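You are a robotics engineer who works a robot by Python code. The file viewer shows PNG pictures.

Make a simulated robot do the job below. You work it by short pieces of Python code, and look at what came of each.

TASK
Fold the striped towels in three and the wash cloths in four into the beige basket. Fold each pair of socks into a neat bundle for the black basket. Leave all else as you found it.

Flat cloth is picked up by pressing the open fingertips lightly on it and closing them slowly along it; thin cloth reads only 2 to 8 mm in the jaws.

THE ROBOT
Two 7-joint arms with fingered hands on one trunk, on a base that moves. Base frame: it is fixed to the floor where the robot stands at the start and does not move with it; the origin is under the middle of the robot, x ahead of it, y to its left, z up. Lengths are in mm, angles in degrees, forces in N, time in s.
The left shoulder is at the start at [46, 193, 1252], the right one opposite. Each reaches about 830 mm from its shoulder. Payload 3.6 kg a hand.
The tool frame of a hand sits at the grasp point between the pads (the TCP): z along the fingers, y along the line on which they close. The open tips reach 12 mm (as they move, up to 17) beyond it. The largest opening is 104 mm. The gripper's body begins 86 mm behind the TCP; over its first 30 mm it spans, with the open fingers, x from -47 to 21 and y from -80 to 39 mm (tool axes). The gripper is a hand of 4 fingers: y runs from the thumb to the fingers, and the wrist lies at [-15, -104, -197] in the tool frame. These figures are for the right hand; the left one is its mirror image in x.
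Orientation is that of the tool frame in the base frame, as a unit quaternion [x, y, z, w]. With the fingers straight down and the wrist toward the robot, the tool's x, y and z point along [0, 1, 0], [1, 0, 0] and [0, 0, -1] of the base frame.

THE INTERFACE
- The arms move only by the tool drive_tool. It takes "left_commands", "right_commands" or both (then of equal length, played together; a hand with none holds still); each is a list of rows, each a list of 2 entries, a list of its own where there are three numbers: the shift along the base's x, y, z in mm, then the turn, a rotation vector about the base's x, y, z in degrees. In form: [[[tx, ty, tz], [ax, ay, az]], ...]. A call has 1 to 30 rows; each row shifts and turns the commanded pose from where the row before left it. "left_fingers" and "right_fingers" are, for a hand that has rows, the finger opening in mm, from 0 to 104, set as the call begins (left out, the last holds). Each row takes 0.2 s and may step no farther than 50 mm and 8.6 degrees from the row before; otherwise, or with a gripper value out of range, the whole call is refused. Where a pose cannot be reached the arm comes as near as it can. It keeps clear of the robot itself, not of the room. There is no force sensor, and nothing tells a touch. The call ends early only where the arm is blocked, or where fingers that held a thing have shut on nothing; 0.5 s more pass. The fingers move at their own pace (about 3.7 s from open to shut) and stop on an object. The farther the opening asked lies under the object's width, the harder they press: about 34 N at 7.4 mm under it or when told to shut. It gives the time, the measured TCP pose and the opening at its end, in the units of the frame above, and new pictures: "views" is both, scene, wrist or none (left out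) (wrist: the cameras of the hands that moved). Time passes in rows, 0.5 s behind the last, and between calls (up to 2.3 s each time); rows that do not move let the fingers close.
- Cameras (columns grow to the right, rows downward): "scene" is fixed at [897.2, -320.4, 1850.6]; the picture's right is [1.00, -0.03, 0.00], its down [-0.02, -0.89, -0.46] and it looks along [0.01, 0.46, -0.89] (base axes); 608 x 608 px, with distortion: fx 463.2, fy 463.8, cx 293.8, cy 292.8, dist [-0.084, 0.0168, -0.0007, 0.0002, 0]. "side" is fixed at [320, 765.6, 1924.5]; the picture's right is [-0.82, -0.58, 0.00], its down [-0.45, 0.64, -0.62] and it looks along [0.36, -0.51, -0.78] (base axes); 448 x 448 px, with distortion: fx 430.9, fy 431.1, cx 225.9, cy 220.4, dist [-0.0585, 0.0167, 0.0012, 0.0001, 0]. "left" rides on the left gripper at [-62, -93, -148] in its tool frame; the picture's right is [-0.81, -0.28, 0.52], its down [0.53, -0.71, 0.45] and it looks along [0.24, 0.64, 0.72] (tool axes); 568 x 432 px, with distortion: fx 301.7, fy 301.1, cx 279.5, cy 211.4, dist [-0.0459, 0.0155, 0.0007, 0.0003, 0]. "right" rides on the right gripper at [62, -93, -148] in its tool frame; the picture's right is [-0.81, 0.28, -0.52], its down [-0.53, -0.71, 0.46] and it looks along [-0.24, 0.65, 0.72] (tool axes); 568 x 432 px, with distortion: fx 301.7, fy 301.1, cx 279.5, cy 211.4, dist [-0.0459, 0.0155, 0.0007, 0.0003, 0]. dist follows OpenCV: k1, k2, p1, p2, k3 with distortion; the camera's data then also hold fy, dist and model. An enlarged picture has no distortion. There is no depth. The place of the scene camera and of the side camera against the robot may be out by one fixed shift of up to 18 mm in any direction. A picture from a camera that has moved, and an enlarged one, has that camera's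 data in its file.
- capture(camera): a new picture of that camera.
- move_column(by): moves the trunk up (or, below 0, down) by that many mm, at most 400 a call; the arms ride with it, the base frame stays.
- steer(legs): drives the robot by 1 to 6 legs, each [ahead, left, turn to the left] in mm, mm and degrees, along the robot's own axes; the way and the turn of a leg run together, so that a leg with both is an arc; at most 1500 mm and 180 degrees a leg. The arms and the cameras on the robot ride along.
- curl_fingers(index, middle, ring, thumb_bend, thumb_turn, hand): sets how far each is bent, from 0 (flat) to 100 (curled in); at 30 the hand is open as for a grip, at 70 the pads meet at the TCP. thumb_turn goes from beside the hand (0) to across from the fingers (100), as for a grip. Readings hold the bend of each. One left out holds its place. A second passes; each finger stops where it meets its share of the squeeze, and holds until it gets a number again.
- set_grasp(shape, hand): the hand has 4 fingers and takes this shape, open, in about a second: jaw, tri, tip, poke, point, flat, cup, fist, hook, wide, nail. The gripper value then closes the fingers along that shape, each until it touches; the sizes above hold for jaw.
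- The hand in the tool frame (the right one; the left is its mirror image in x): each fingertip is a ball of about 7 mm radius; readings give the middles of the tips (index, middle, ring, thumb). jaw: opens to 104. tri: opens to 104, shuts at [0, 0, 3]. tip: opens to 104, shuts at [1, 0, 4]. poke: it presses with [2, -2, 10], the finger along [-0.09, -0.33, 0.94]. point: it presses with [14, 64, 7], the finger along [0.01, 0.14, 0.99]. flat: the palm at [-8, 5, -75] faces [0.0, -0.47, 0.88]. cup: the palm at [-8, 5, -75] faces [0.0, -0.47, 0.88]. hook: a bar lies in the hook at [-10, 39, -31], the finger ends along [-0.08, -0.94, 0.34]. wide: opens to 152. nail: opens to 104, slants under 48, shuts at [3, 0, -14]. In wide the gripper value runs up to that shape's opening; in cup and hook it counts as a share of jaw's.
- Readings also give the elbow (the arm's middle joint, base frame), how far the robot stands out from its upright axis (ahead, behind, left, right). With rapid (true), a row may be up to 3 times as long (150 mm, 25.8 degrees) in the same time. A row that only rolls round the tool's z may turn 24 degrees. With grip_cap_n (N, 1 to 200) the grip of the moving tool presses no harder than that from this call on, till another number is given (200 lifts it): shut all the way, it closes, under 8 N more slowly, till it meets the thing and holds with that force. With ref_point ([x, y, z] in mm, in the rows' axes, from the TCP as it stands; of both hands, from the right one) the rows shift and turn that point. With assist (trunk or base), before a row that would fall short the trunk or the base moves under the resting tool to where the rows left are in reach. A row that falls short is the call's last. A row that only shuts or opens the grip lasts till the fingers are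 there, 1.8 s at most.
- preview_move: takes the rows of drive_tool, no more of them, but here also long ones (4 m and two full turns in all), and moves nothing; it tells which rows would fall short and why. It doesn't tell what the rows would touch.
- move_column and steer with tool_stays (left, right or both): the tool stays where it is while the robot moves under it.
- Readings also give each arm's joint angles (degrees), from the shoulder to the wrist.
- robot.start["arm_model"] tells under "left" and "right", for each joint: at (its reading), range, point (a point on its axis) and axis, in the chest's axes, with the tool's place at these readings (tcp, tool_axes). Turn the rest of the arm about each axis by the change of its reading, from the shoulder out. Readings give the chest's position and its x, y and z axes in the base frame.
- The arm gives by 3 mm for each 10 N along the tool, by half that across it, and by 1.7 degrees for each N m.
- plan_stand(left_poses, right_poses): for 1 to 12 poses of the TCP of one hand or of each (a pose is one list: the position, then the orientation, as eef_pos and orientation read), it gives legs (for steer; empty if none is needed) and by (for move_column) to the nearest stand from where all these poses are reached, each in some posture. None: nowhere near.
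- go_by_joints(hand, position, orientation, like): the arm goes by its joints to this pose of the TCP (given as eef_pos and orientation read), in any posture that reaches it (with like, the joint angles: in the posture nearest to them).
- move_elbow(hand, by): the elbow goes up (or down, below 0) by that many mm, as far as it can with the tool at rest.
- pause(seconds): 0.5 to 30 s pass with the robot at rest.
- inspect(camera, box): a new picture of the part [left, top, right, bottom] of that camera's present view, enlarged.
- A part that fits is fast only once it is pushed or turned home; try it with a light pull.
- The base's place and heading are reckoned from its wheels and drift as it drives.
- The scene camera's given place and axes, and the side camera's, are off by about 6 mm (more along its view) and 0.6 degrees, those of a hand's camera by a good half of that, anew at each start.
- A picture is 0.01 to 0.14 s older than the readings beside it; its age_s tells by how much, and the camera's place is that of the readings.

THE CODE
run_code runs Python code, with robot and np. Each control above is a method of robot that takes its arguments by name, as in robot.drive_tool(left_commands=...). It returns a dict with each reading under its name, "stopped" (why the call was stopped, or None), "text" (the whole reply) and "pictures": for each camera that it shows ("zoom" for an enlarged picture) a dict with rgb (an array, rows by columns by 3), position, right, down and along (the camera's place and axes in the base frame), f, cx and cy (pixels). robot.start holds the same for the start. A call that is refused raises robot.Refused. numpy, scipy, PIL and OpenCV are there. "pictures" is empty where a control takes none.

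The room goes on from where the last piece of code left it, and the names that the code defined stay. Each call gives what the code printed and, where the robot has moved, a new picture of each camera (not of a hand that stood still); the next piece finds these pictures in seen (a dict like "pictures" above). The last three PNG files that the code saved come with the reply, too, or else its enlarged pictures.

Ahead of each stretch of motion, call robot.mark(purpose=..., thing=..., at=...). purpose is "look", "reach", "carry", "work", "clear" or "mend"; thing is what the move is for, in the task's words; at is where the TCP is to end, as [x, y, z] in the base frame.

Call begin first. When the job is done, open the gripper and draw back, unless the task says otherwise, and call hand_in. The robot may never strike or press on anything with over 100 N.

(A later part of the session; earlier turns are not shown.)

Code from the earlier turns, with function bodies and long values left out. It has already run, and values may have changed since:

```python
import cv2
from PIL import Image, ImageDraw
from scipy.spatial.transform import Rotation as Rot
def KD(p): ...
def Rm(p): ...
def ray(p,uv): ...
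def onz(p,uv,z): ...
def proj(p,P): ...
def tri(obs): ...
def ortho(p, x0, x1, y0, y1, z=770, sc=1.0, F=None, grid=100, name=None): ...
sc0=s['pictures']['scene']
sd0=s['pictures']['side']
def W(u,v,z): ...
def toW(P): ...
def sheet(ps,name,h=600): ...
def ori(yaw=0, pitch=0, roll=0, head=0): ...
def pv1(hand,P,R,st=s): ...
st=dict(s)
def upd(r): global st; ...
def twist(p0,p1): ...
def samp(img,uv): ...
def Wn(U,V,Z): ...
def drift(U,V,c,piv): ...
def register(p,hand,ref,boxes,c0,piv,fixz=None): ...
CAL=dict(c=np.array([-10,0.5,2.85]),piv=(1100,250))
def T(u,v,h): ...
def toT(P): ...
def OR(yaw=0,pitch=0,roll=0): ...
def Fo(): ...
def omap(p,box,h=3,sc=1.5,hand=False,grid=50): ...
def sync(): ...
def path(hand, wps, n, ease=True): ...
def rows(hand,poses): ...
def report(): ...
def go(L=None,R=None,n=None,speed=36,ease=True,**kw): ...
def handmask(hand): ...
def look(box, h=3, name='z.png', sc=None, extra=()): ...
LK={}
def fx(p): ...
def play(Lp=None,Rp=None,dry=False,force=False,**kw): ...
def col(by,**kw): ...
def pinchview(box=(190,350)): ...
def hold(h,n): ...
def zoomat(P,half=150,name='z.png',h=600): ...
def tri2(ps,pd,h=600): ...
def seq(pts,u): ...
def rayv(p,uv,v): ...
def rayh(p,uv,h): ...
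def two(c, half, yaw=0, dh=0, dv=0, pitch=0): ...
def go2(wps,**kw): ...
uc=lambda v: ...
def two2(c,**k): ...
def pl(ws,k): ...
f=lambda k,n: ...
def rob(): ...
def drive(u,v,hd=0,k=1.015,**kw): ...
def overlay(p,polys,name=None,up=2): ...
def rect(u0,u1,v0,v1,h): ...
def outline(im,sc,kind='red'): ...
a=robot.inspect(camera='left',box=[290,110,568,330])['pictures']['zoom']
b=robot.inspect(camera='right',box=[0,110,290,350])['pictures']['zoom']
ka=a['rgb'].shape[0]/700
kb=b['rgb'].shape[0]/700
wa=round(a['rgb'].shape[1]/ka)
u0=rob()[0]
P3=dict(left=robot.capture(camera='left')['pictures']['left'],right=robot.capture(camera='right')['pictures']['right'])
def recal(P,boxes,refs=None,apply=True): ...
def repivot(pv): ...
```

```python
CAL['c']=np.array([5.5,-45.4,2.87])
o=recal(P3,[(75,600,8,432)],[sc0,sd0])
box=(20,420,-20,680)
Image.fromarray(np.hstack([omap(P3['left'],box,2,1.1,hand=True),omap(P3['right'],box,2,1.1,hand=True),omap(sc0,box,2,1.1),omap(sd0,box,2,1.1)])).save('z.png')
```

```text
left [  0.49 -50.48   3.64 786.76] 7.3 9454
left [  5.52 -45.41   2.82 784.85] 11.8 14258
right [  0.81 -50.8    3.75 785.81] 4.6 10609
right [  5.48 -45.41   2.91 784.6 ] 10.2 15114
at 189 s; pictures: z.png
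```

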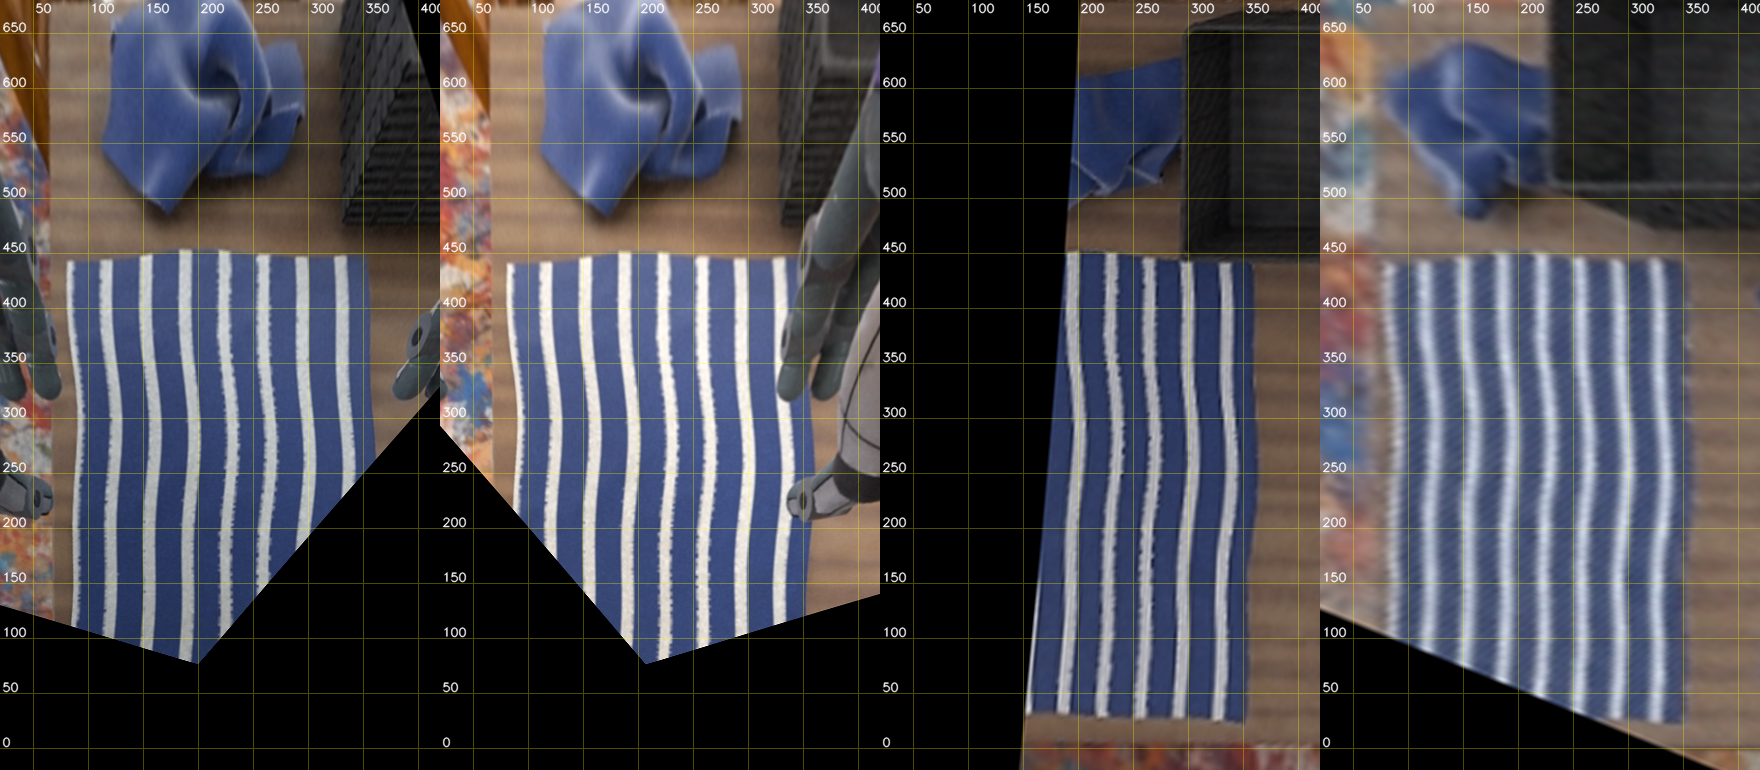

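```python
r=go([(128,168,50,0,0,0),(128,166,28,0,0,0),(128,166,10.3,0,0,0)],[(312,168,50,0,0,0),(312,166,28,0,0,0),(312,166,10.3,0,0,0)],n=9)
robot.mark(purpose='work',thing='blue striped towel, fold in three',at=T(312,380,385).tolist())
Lp=[(T(128,166+15*f(k,8),9.8),OR()) for k in range(1,11)];Rp=[(T(312,166+15*f(k,8),9.8),OR()) for k in range(1,11)]
r=play(Lp,Rp,lf=0,rf=0)
def hands(box,h=3,sc=1.5,name='z.png'):
    Image.fromarray(np.hstack([omap(robot.capture(camera=c)['pictures'][c],box,h,sc,hand=True) for c in ('left','right')])).save(name)
hands((40,400,40,480));pinchview()
```

```text
left T [128.2 166.5  11.5] err [0.2 0.5 1.2] rot [-0.2  0.3  0.2] w 39.4 tips h [0.8, 0.5, 2.9, 1.7]
right T [311.2 166.1  11.4] err [-0.8  0.1  1.1] rot [-0.3  0.   0.1] w 40.0 tips h [0.8, 1.1, 4.5, 1.1]
left T [129.  181.4  13.9] err [1.  0.4 4.1] rot [-0.3  0.5  0.1] w 0.0 tips h [2.9, 3.0, 5.1, 3.5]
right T [310.9 181.   12.1] err [-1.1 -0.   2.3] rot [-0.6 -0.1  0.1] w 0.0 tips h [1.1, 0.6, 4.1, 2.4]
at 194 s; pictures: scene, right, left, side, z.png, z1.png
```

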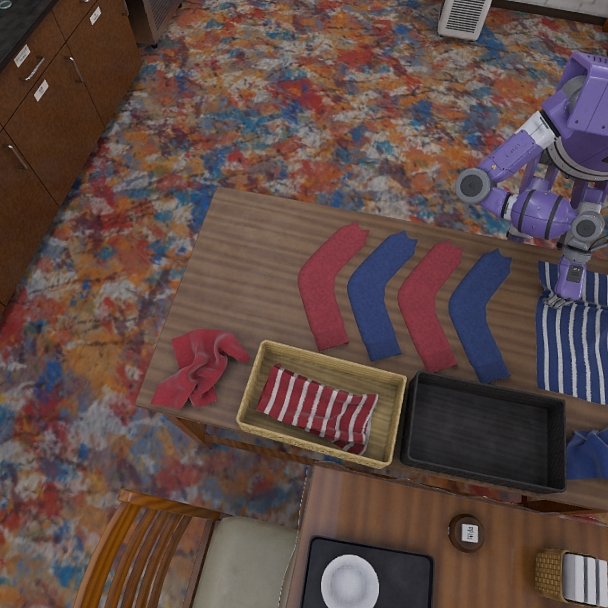

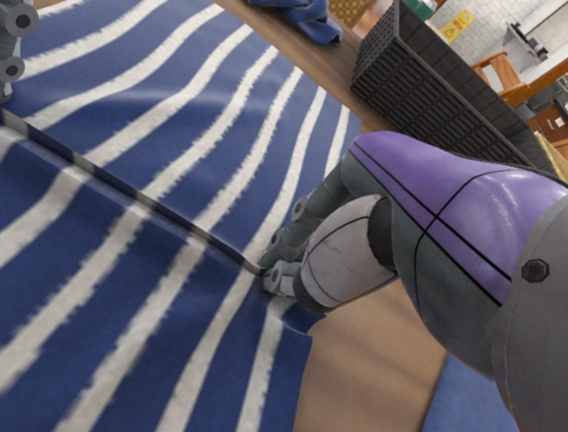

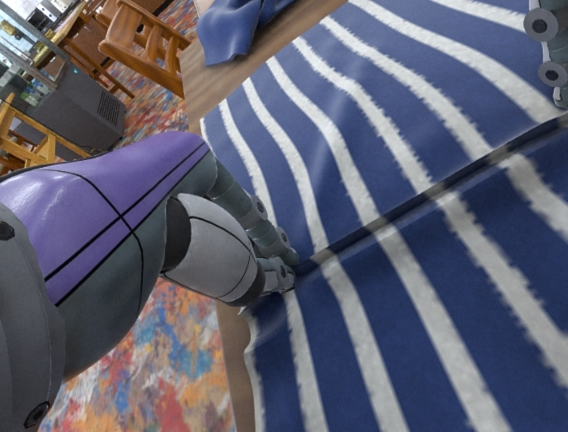

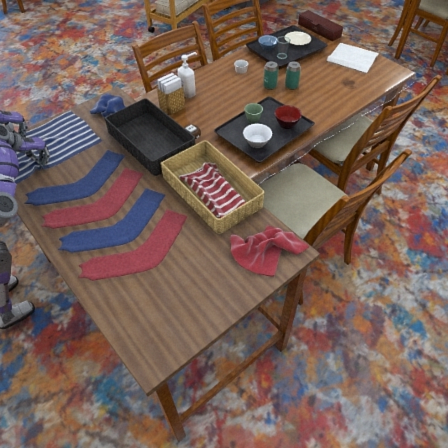

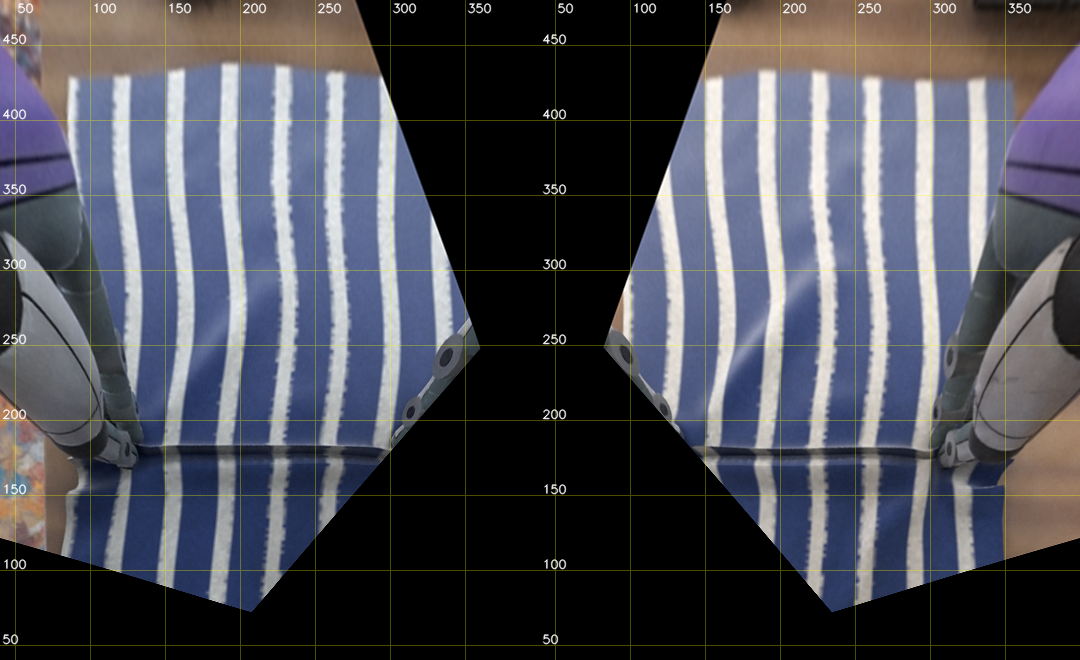

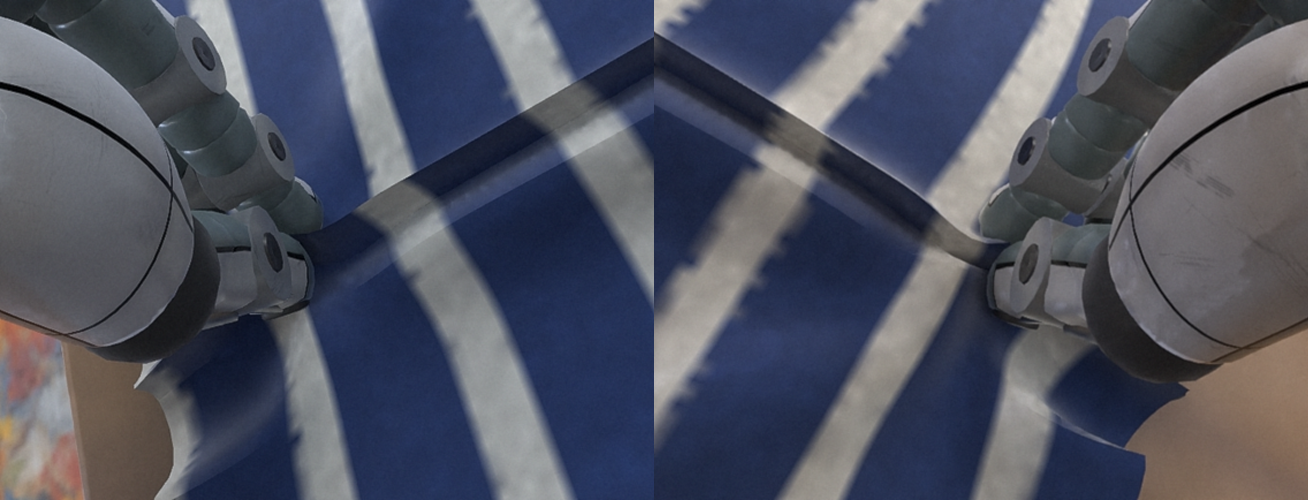

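```python
hl=91.5
r=go2([two((220,190,50),hl),two((220,240,160),hl,pitch=4),two((220,320,280),hl,pitch=12),two((216,400,392),hl,pitch=20)],speed=30)
zoomat((220,400,260),230);pinchview((190,432))
```

```text
left T [125.4 399.5 391.9] err [ 0.9 -0.5 -0.1] rot [-0.   0.   0.1] w 0.0 tips h [382.7, 381.7, 382.8, 382.3]
right T [307.2 399.5 392. ] err [-0.3 -0.5  0. ] rot [-0.  -0.1 -0. ] w 0.0 tips h [381.5, 380.6, 384.2, 379.3]
at 200 s; pictures: scene, right, left, side, z.png, z1.png
```

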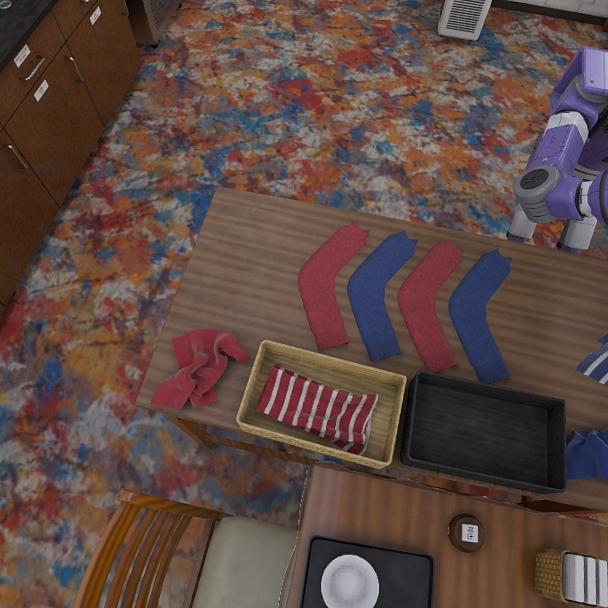

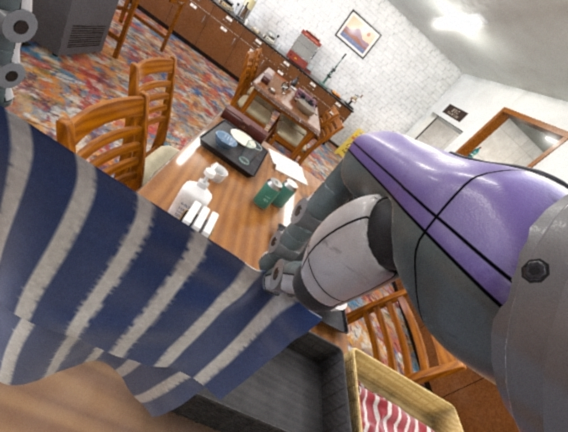

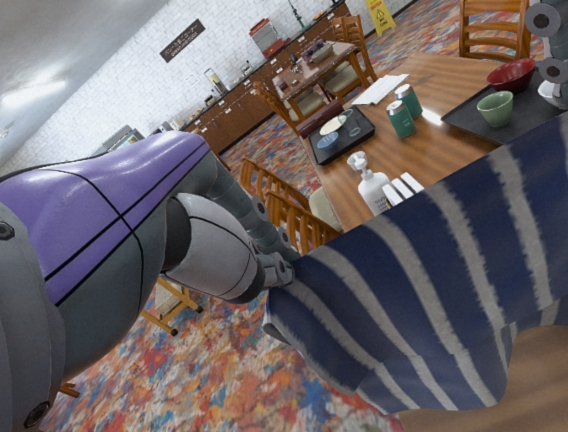

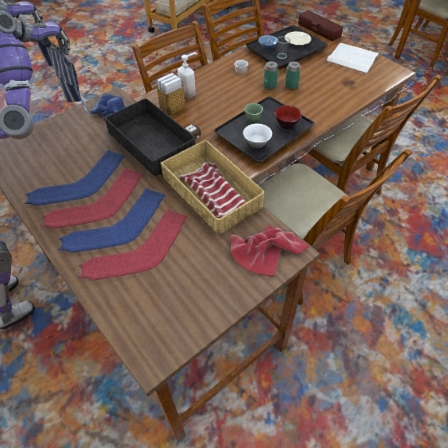

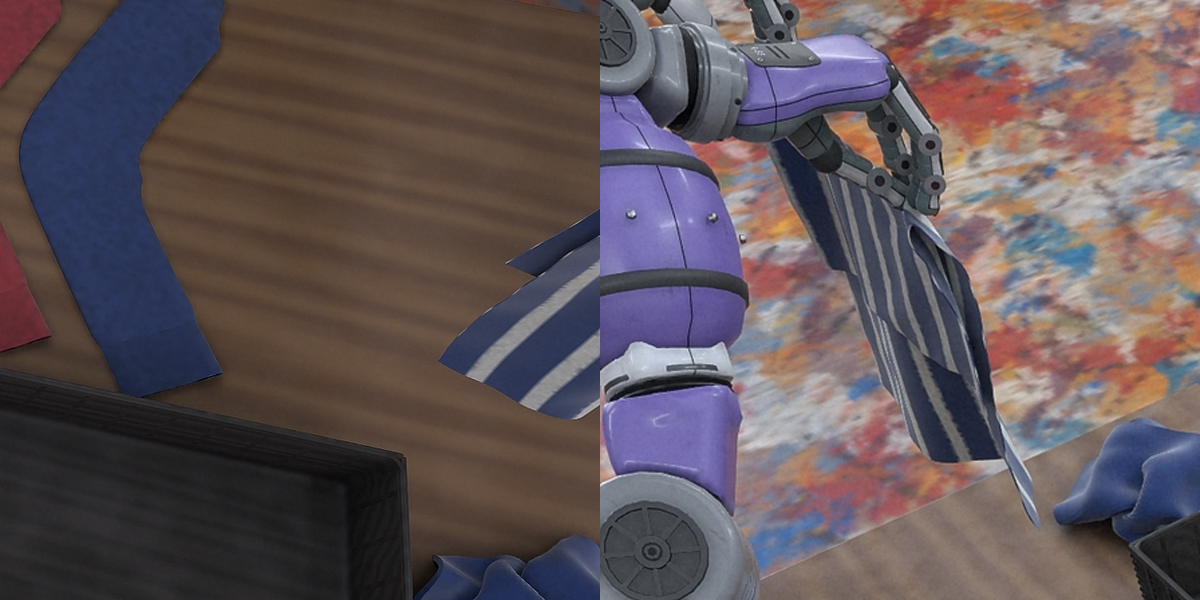

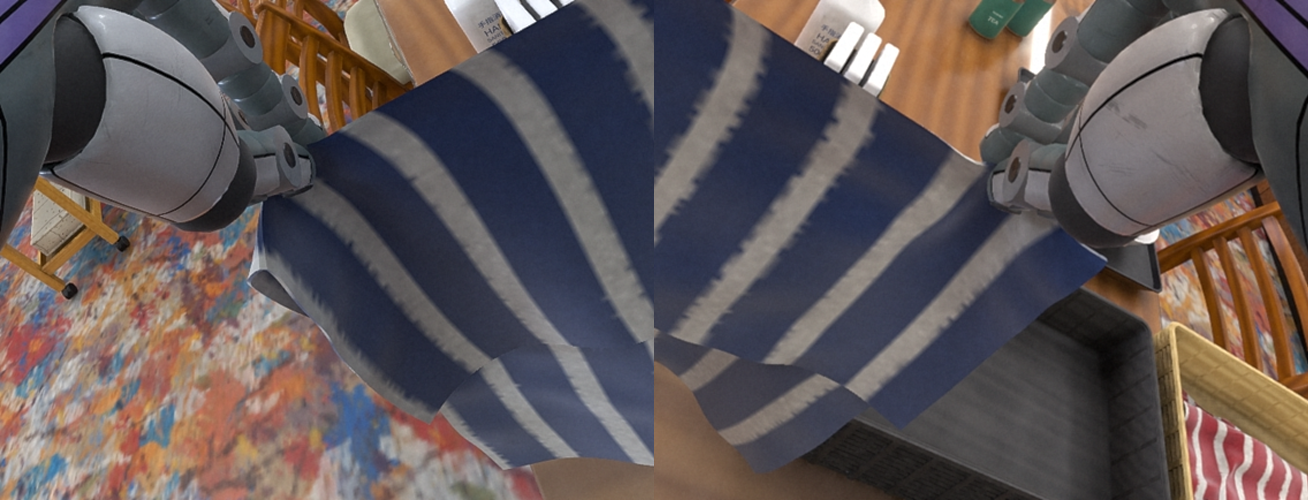

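```python
CAL_blue=dict(c=CAL['c'].copy(),piv=CAL['piv'])
CAL=dict(c=np.array([-7.,-1.,2.9]),piv=(1100,250))
robot.mark(purpose='carry',thing='blue striped towel to the beige basket',at=T(960,540,37).tolist())
r=drive(832,-128,-2.7,k=1.01)
zoomat((868,520,250),230)
def basket(u,v,a,h=78):
    c,s_=np.cos(np.radians(a)),np.sin(np.radians(a));p=rect(-169,169,-100,100,h);return np.c_[u+c*p[:,0]-s_*p[:,1],v+s_*p[:,0]+c*p[:,1],p[:,2]]
BB=basket(868,582,-2.7);KB=rect(332,668,468,667,77)
def ovl(name='z1.png'):
    cl=robot.capture(camera='left')['pictures']['left'];cr=robot.capture(camera='right')['pictures']['right']
    Image.fromarray(np.hstack([overlay(cl,[BB,KB],up=1.5),overlay(cr,[BB,KB],up=1.5)])).save(name);return cl,cr
cl,cr=ovl()
```

```text
leg [ 128.5 -615.1   -3. ] robot [ 819.47 -133.87   -3.2 ]
left T [767.6 510.7 392.1] err [0. 0. 0.] rot [0. 0. 0.] w 0.0 tips h [382.8, 381.9, 383.0, 382.5]
right T [949.4 501.4 392.2] err [0. 0. 0.] rot [0. 0. 0.] w 0.0 tips h [381.7, 380.8, 384.4, 379.5]
at 206 s; pictures: scene, right, left, side, z.png, z1.png
```

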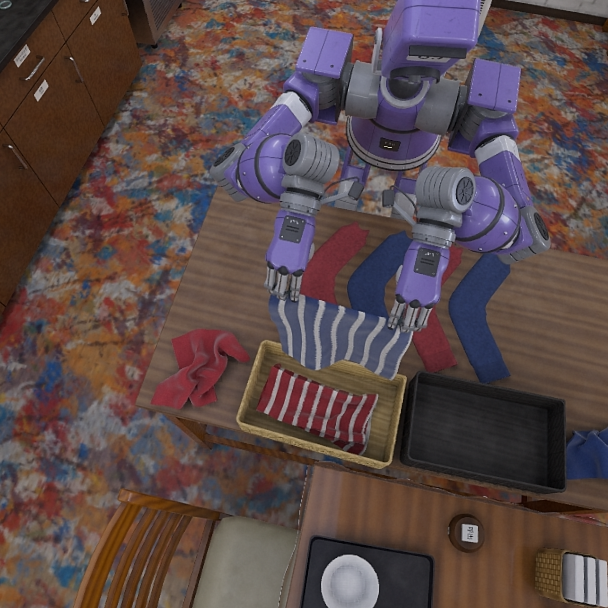

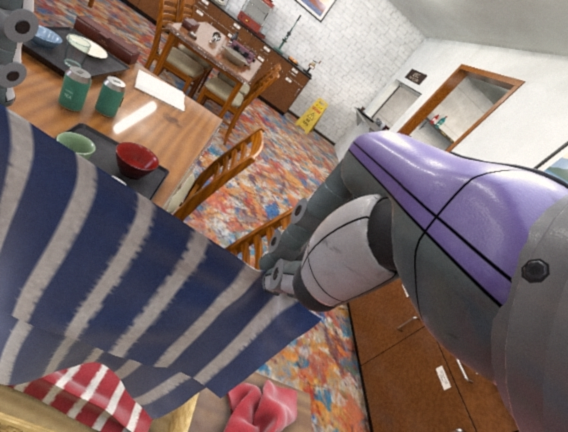

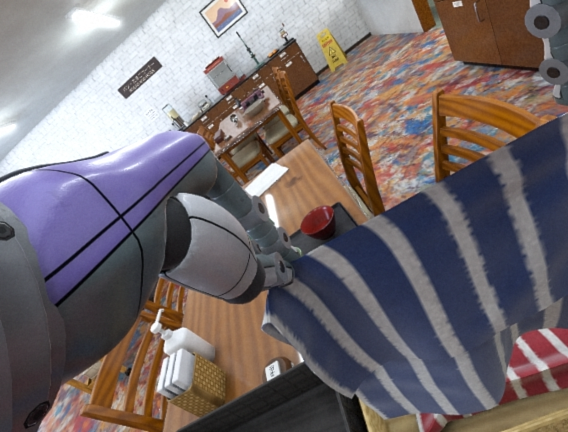

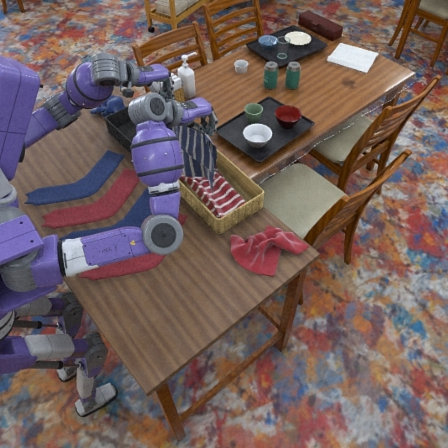

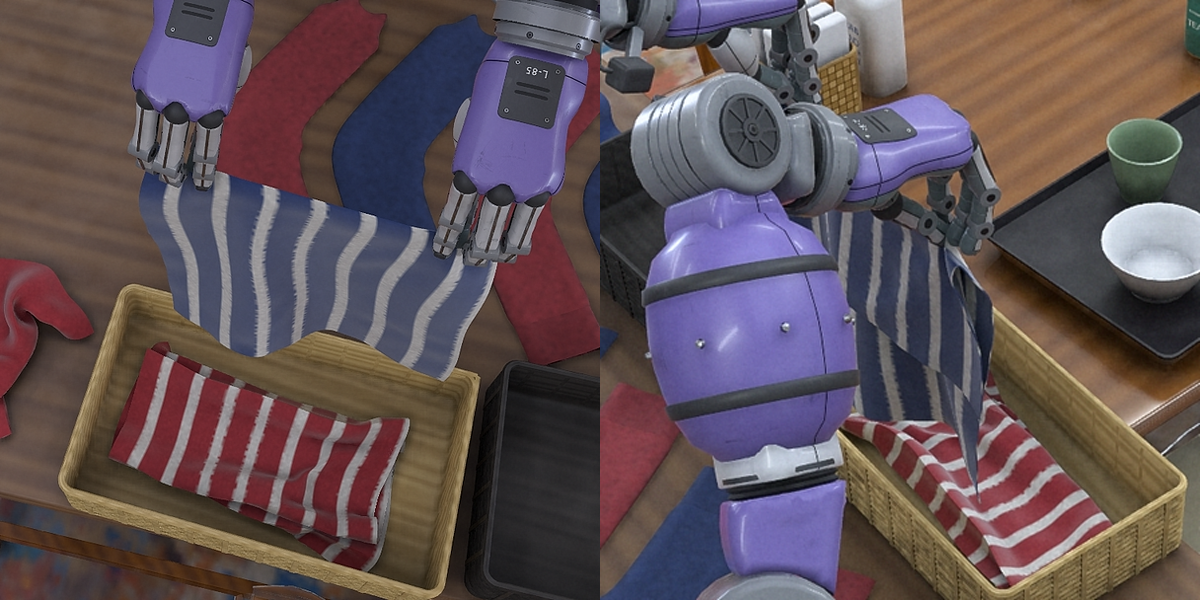

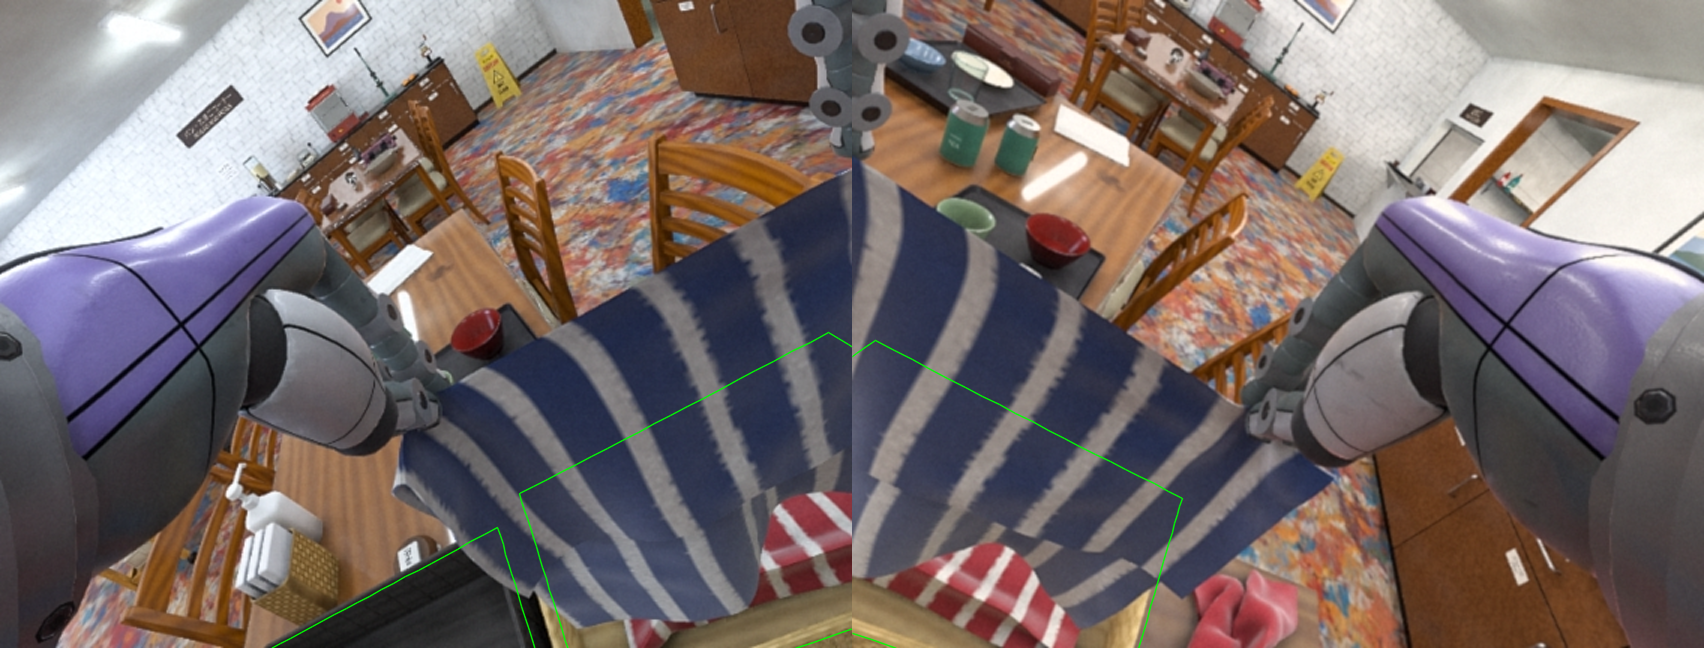

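```python
def tipsT(h): return [toT(np.array(st[h+'_eef_pos'])+Rot.from_quat(st[h+'_orientation']).apply(t)) for t in st[h+'_fingertips']]
TZ={}
def tipview(hands_=('right','left'),half=55,name='z.png'):
    ims=[]
    for h in hands_:
        c0=toT(st[h+'_eef_pos'])
        for cam,p0 in (('scene',sc0),('side',sd0)):
            c=proj(fx(p0),T(*c0))[0];k=half*p0['f']/np.linalg.norm(T(*c0)-p0['position']);H=p0['rgb'].shape[0]
            if min(c)<k or max(c)>H-k: continue
            z=robot.inspect(camera=cam,box=[int(c[0]-k),int(c[1]-k),int(c[0]+k),int(c[1]+k)])['pictures']['zoom'];TZ[h,cam]=z
            im=z['rgb'].copy()
            for t in tipsT(h):
                uv=proj(fx(z),T(*t))[0];cv2.circle(im,tuple(int(x) for x in uv),int(7*z['f']/np.linalg.norm(T(*t)-z['position'])),(0,255,0),1,cv2.LINE_AA)
            ims.append(im)
    sheet(ims,name,448)
tipview()
```

```text
at 206 s; pictures: z.png
```

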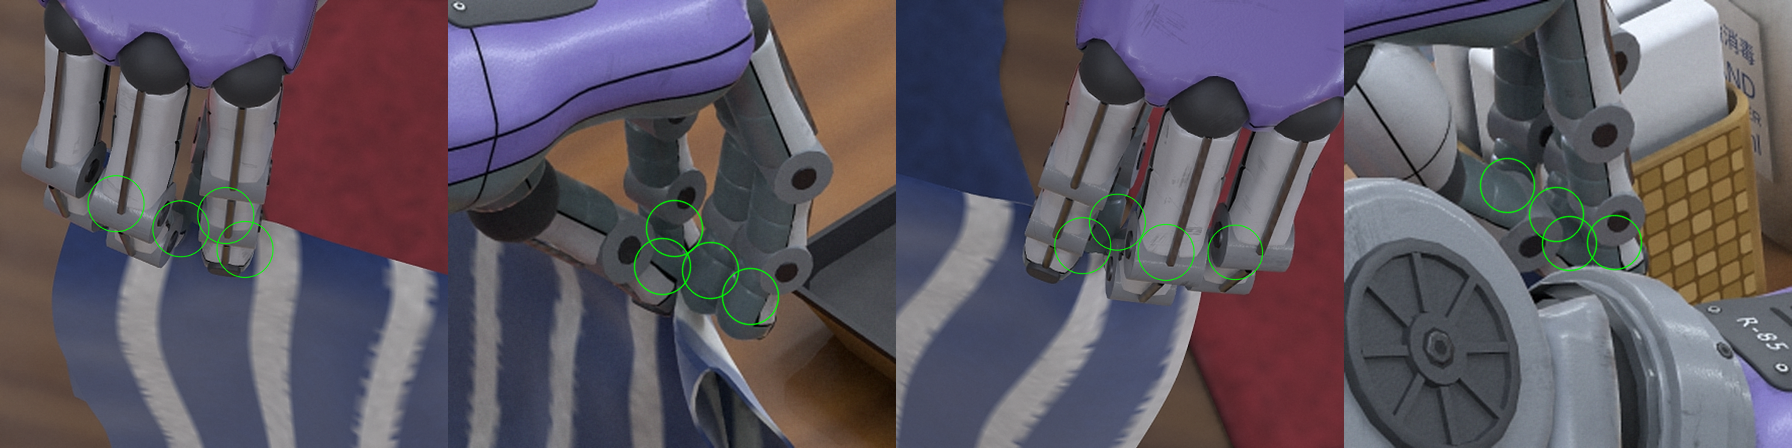

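```python
CAL['c']=CAL['c']+[-4.5,0,0];sync()
a=robot.inspect(camera='left',box=[340,290,568,432])['pictures']['zoom']
b=robot.inspect(camera='right',box=[0,290,228,432])['pictures']['zoom']
sheet([overlay(a,[BB,KB],up=1),overlay(b,[BB,KB],up=1)],'z1.png',h=520)
sz=LK['scene'];k=608/600
print('right bottom',tri2((175,308),(978,495)))
for n,uv in (('rb',(175,308)),('s8',(195,322)),('s7',(226,346)),('s6',(262,357)),('s5',(297,342)),('s4',(330,331)),('s3',(368,346)),('s2',(410,366)),('lb',(445,381))):
    print(n,rayh(fx(sz),np.array(uv)*k,122))
report()
```

```text
right bottom (array([971.5, 504.9, 128.9]), [1.5, 1.5])
rb [973.3 503.5 122. ]
s8 [953.  512.6 122. ]
s7 [921.5 528.4 122. ]
s6 [888.6 531.4 122. ]
s5 [861.1 511.3 122. ]
s4 [834.4 495.  122. ]
s3 [799.5 501.5 122. ]
s2 [761.  511.6 122. ]
lb [729.6 518.4 122. ]
left T [772.1 510.5 392.1] err [0. 0. 0.] rot [0. 0. 0.] w 0.0 tips h [382.8, 381.9, 383.0, 382.5]
right T [953.9 501.2 392.2] err [0. 0. 0.] rot [0. 0. 0.] w 0.0 tips h [381.7, 380.8, 384.4, 379.5]
at 206 s; pictures: z1.png
```

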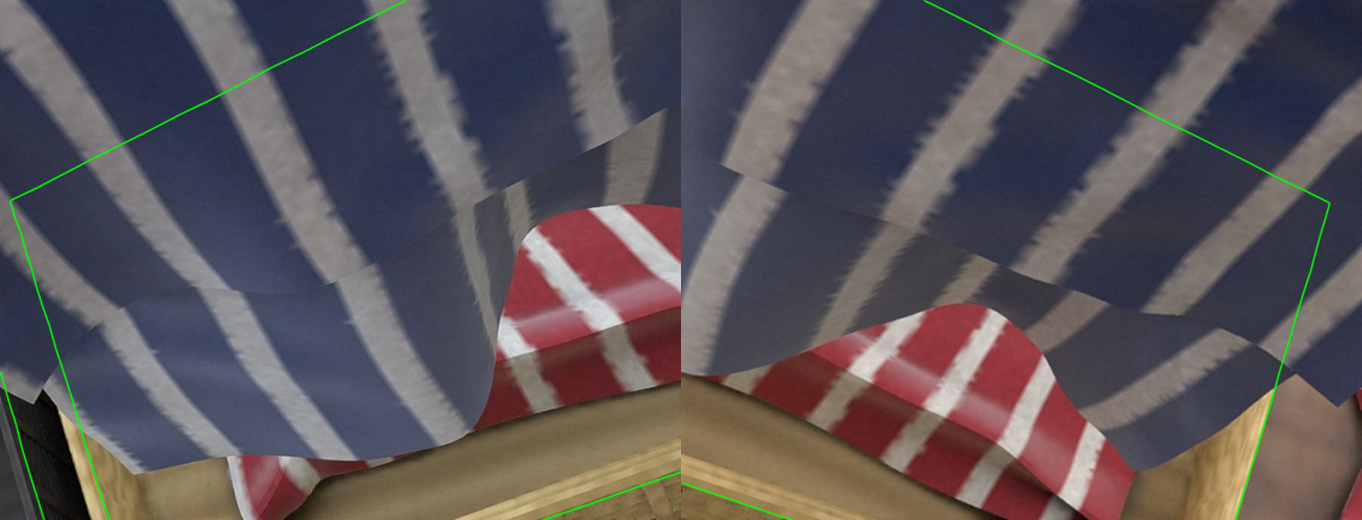

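```python
def bk(v,h,p,du=4,**k): return two((868+du+0.047*(v-582),v,h),hl,-2.7,pitch=p,**k)
robot.mark(purpose='work',thing='blue striped towel, fold in three into the beige basket',at=T(962,538,38).tolist())
r=go2([bk(507,340,17,7),bk(507,298,14,7)],n=7)
r=go2([bk(520,280,13,7),bk(560,250,12,6),bk(610,205,12,5),bk(657,162,13,4)],n=14)
zoomat((868,590,70),190);pinchview((190,432))
```

```text
left T [781.3 511.3 297.5] err [ 1.2 -0.  -0.5] rot [0.  0.2 0. ] w 0.0 tips h [287.6, 287.0, 288.4, 288.1]
right T [963.3 502.6 297.3] err [ 0.4 -0.1 -0.7] rot [-0.  0.  0.] w 0.0 tips h [286.5, 285.9, 289.5, 285.2]
left T [785.2 661.4 162. ] err [1.1 0.1 0. ] rot [-0.   0.3  0. ] w 0.0 tips h [152.0, 151.4, 152.9, 152.7]
right T [966.8 653.4 161.4] err [-0.1  0.7 -0.6] rot [ 0.2 -0.3  0.2] w 0.0 tips h [150.6, 149.9, 153.4, 149.5]
at 212 s; pictures: scene, right, left, side, z.png, z1.png
```

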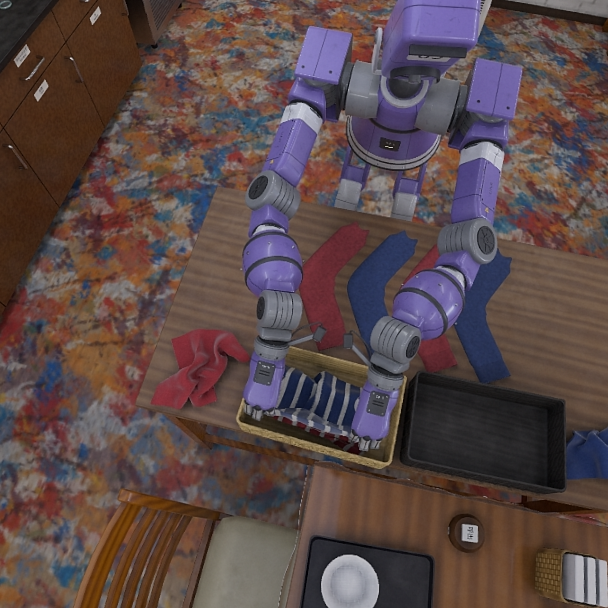

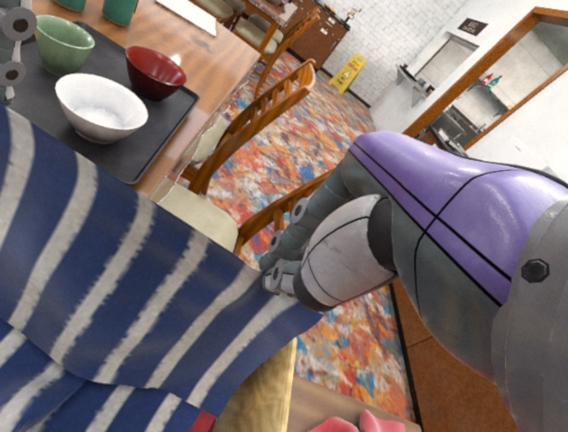

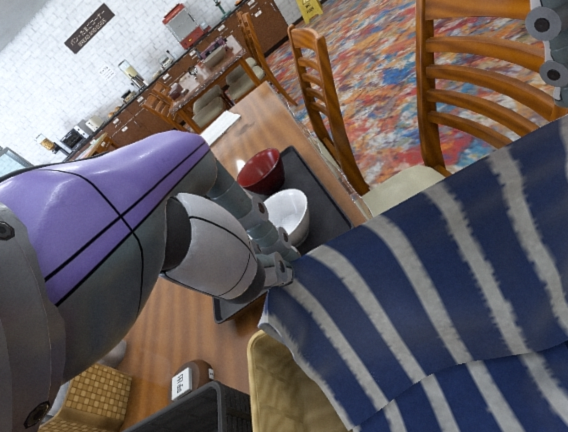

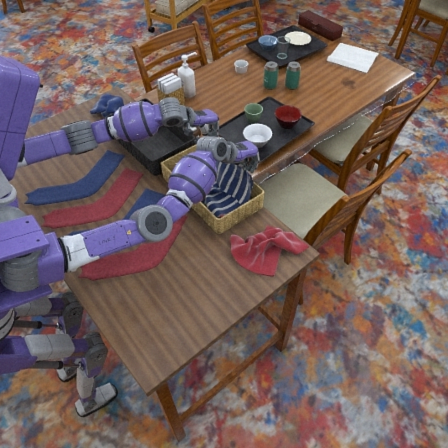

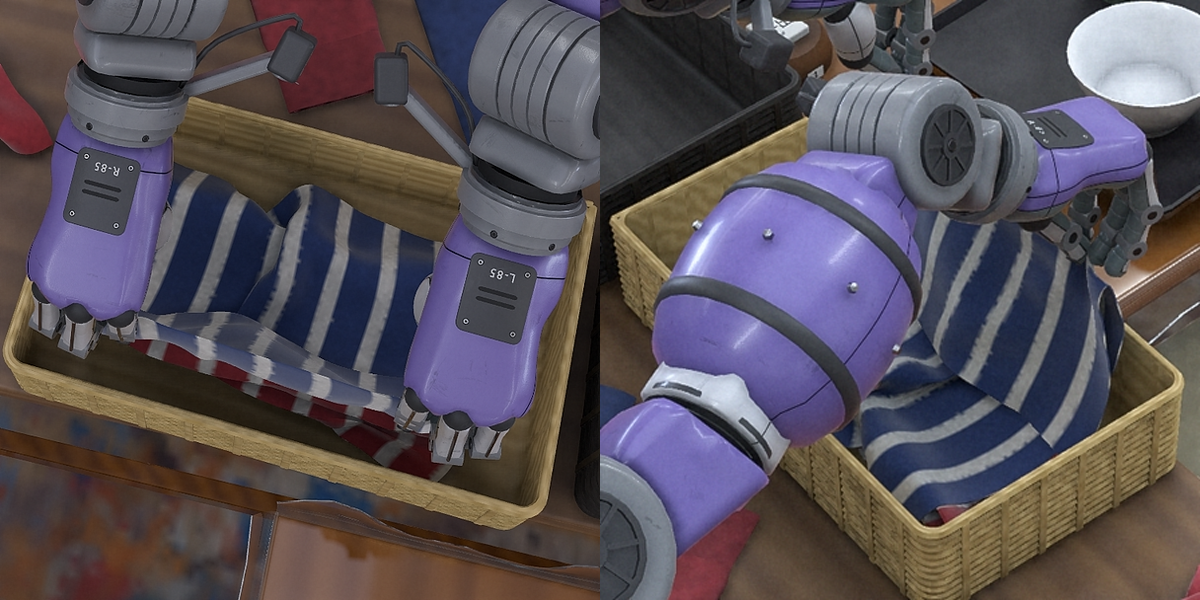

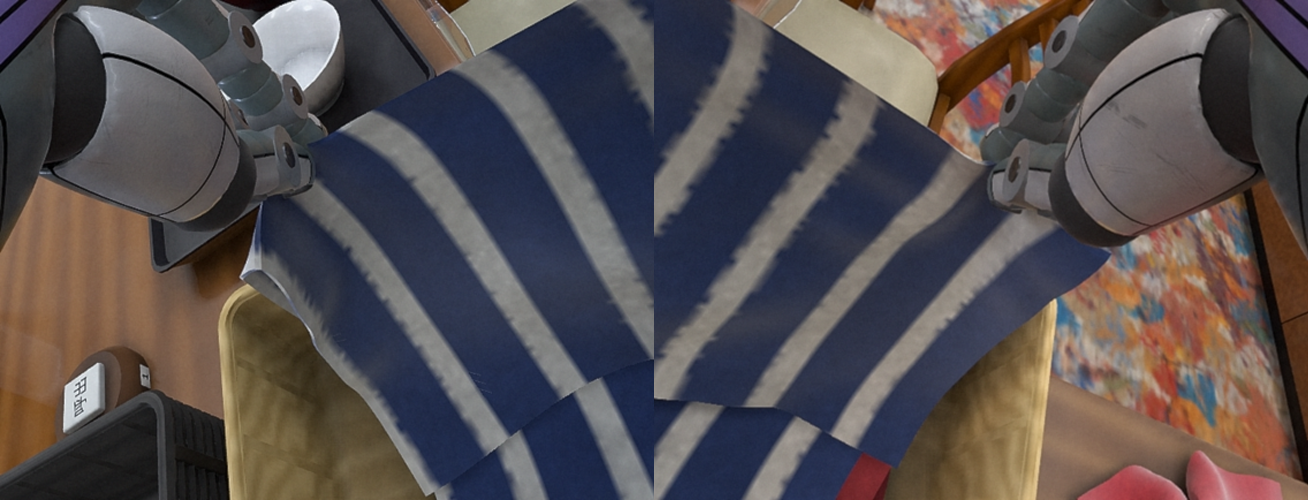

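```python
def sd(uv): return (fx(LK['side']),(np.array(uv)-[600,0])*448/600)
def scn(uv): return (fx(LK['scene']),np.array(uv)*608/600)
X,e=tri([(seen['right'],(218,417)),sd((1052,450))]);print('flap tip right',toT(X),e)
X,e=tri([(seen['right'],(193,404)),sd((1026,417))]);print('flap tip s8',toT(X),e)
X,e=tri([(seen['right'],(55,360)),sd((930,350))]);print('flap tip s6?',toT(X),e)
look((680,1060,440,710),h=25,sc=1.7)
```

```text
flap tip right [1000.18  602.55   37.88] [3.0, 3.0]
flap tip s8 [975.28 602.6   47.06] [2.7, 2.7]
flap tip s6? [878.89 605.27  27.16] [2.2, 2.2]
at 212 s; pictures: z.png
```

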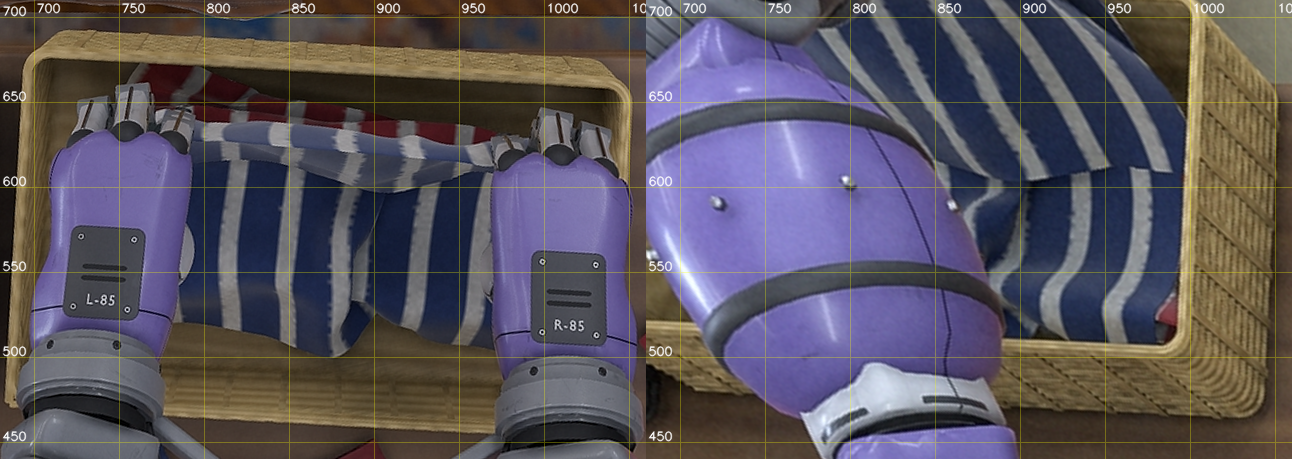

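```python
hl=92.7
r=go2([bk(625,215,11,5),bk(580,275,9,7),bk(546,318,8,8)],n=10)
zoomat((868,560,170),210)
sz=LK['scene']
```

```text
left T [782.5 550.3 318. ] err [ 0.8 -0.  -0. ] rot [ 0.  -0.1  0.2] w 0.0 tips h [307.4, 307.3, 309.2, 308.9]
right T [966.5 542.2 318.1] err [-0.4  0.6  0.1] rot [-0.3  0.1  0.2] w 0.0 tips h [307.1, 307.1, 310.3, 306.7]
at 214 s; pictures: scene, right, left, side, z.png
```

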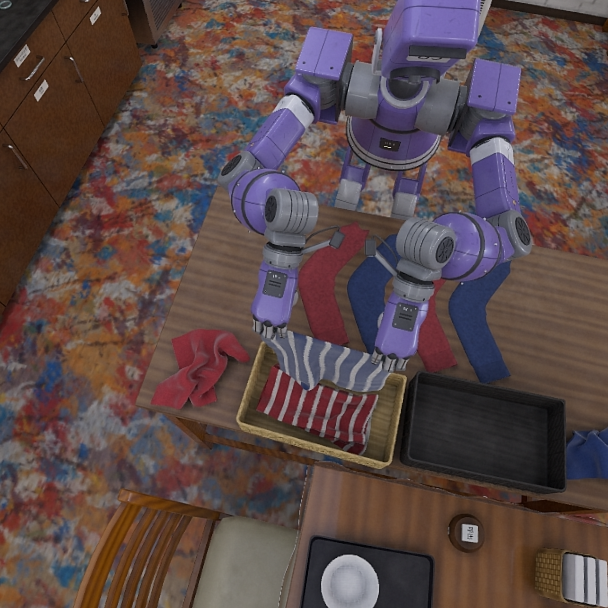

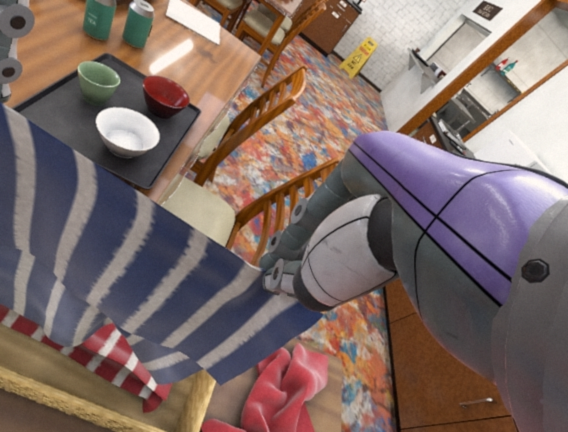

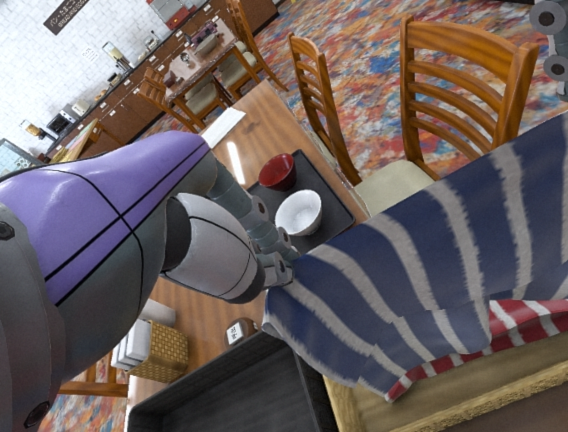

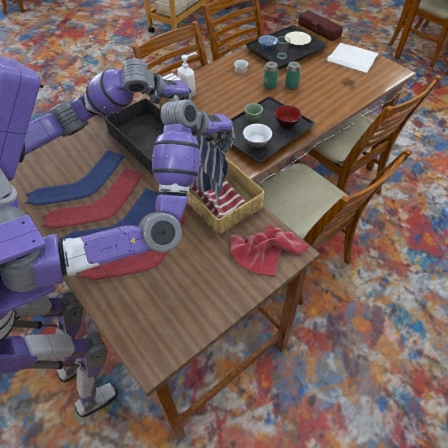

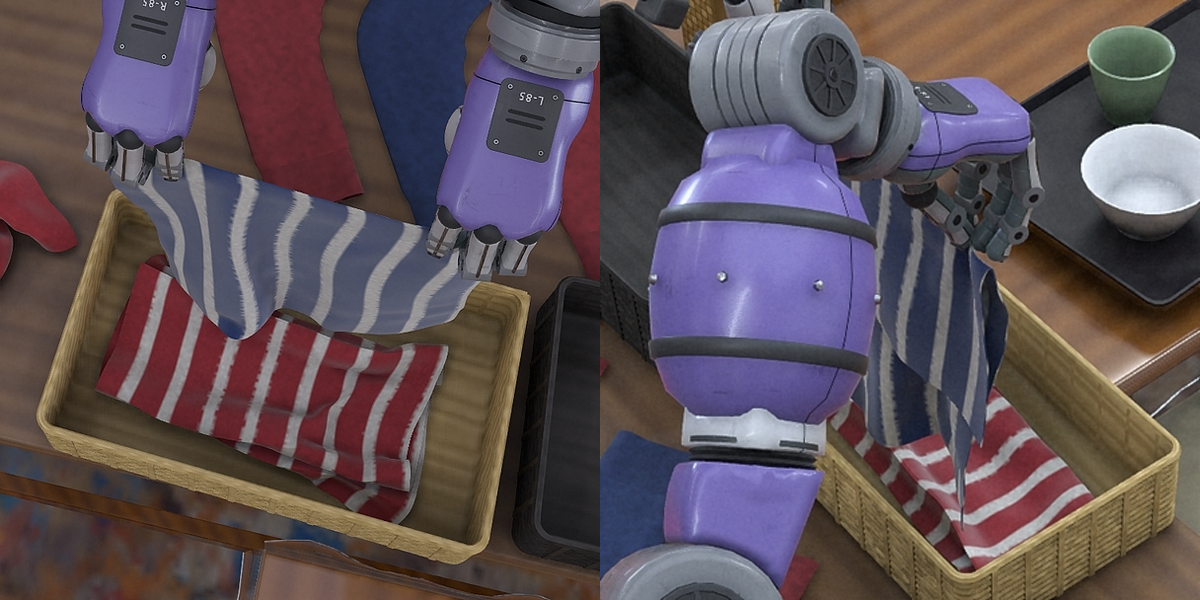

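```python
r=go2([bk(515,312,8,8),bk(498,296,8,8)],n=5)
r=go2([bk(512,272,9,8),bk(560,250,11,7),bk(620,238,14,6),bk(660,228,16,5),bk(668,200,15,4),bk(667,176,14,4)],n=18)
zoomat((868,590,70),190);look((680,1060,440,710),h=25,sc=1.7,name='z1.png')
```

```text
left T [780.9 502.7 295.4] err [ 1.4  0.3 -0.6] rot [ 0.  -0.2  0.1] w 0.0 tips h [284.8, 284.7, 286.6, 286.3]
right T [964.7 493.7 296.5] err [0.1 0.1 0.5] rot [-0.3  0.1  0.2] w 0.0 tips h [285.5, 285.5, 288.7, 285.1]
left T [785.2 671.8 176. ] err [1.8 0.4 0. ] rot [-0.2  0.3 -0. ] w 0.0 tips h [166.1, 165.5, 166.9, 166.6]
right T [968.4 662.9 177. ] err [-0.2  0.3  1. ] rot [-0.1  0.1  0.1] w 0.0 tips h [166.2, 165.8, 169.2, 164.9]
at 222 s; pictures: scene, right, left, side, z.png, z1.png
```

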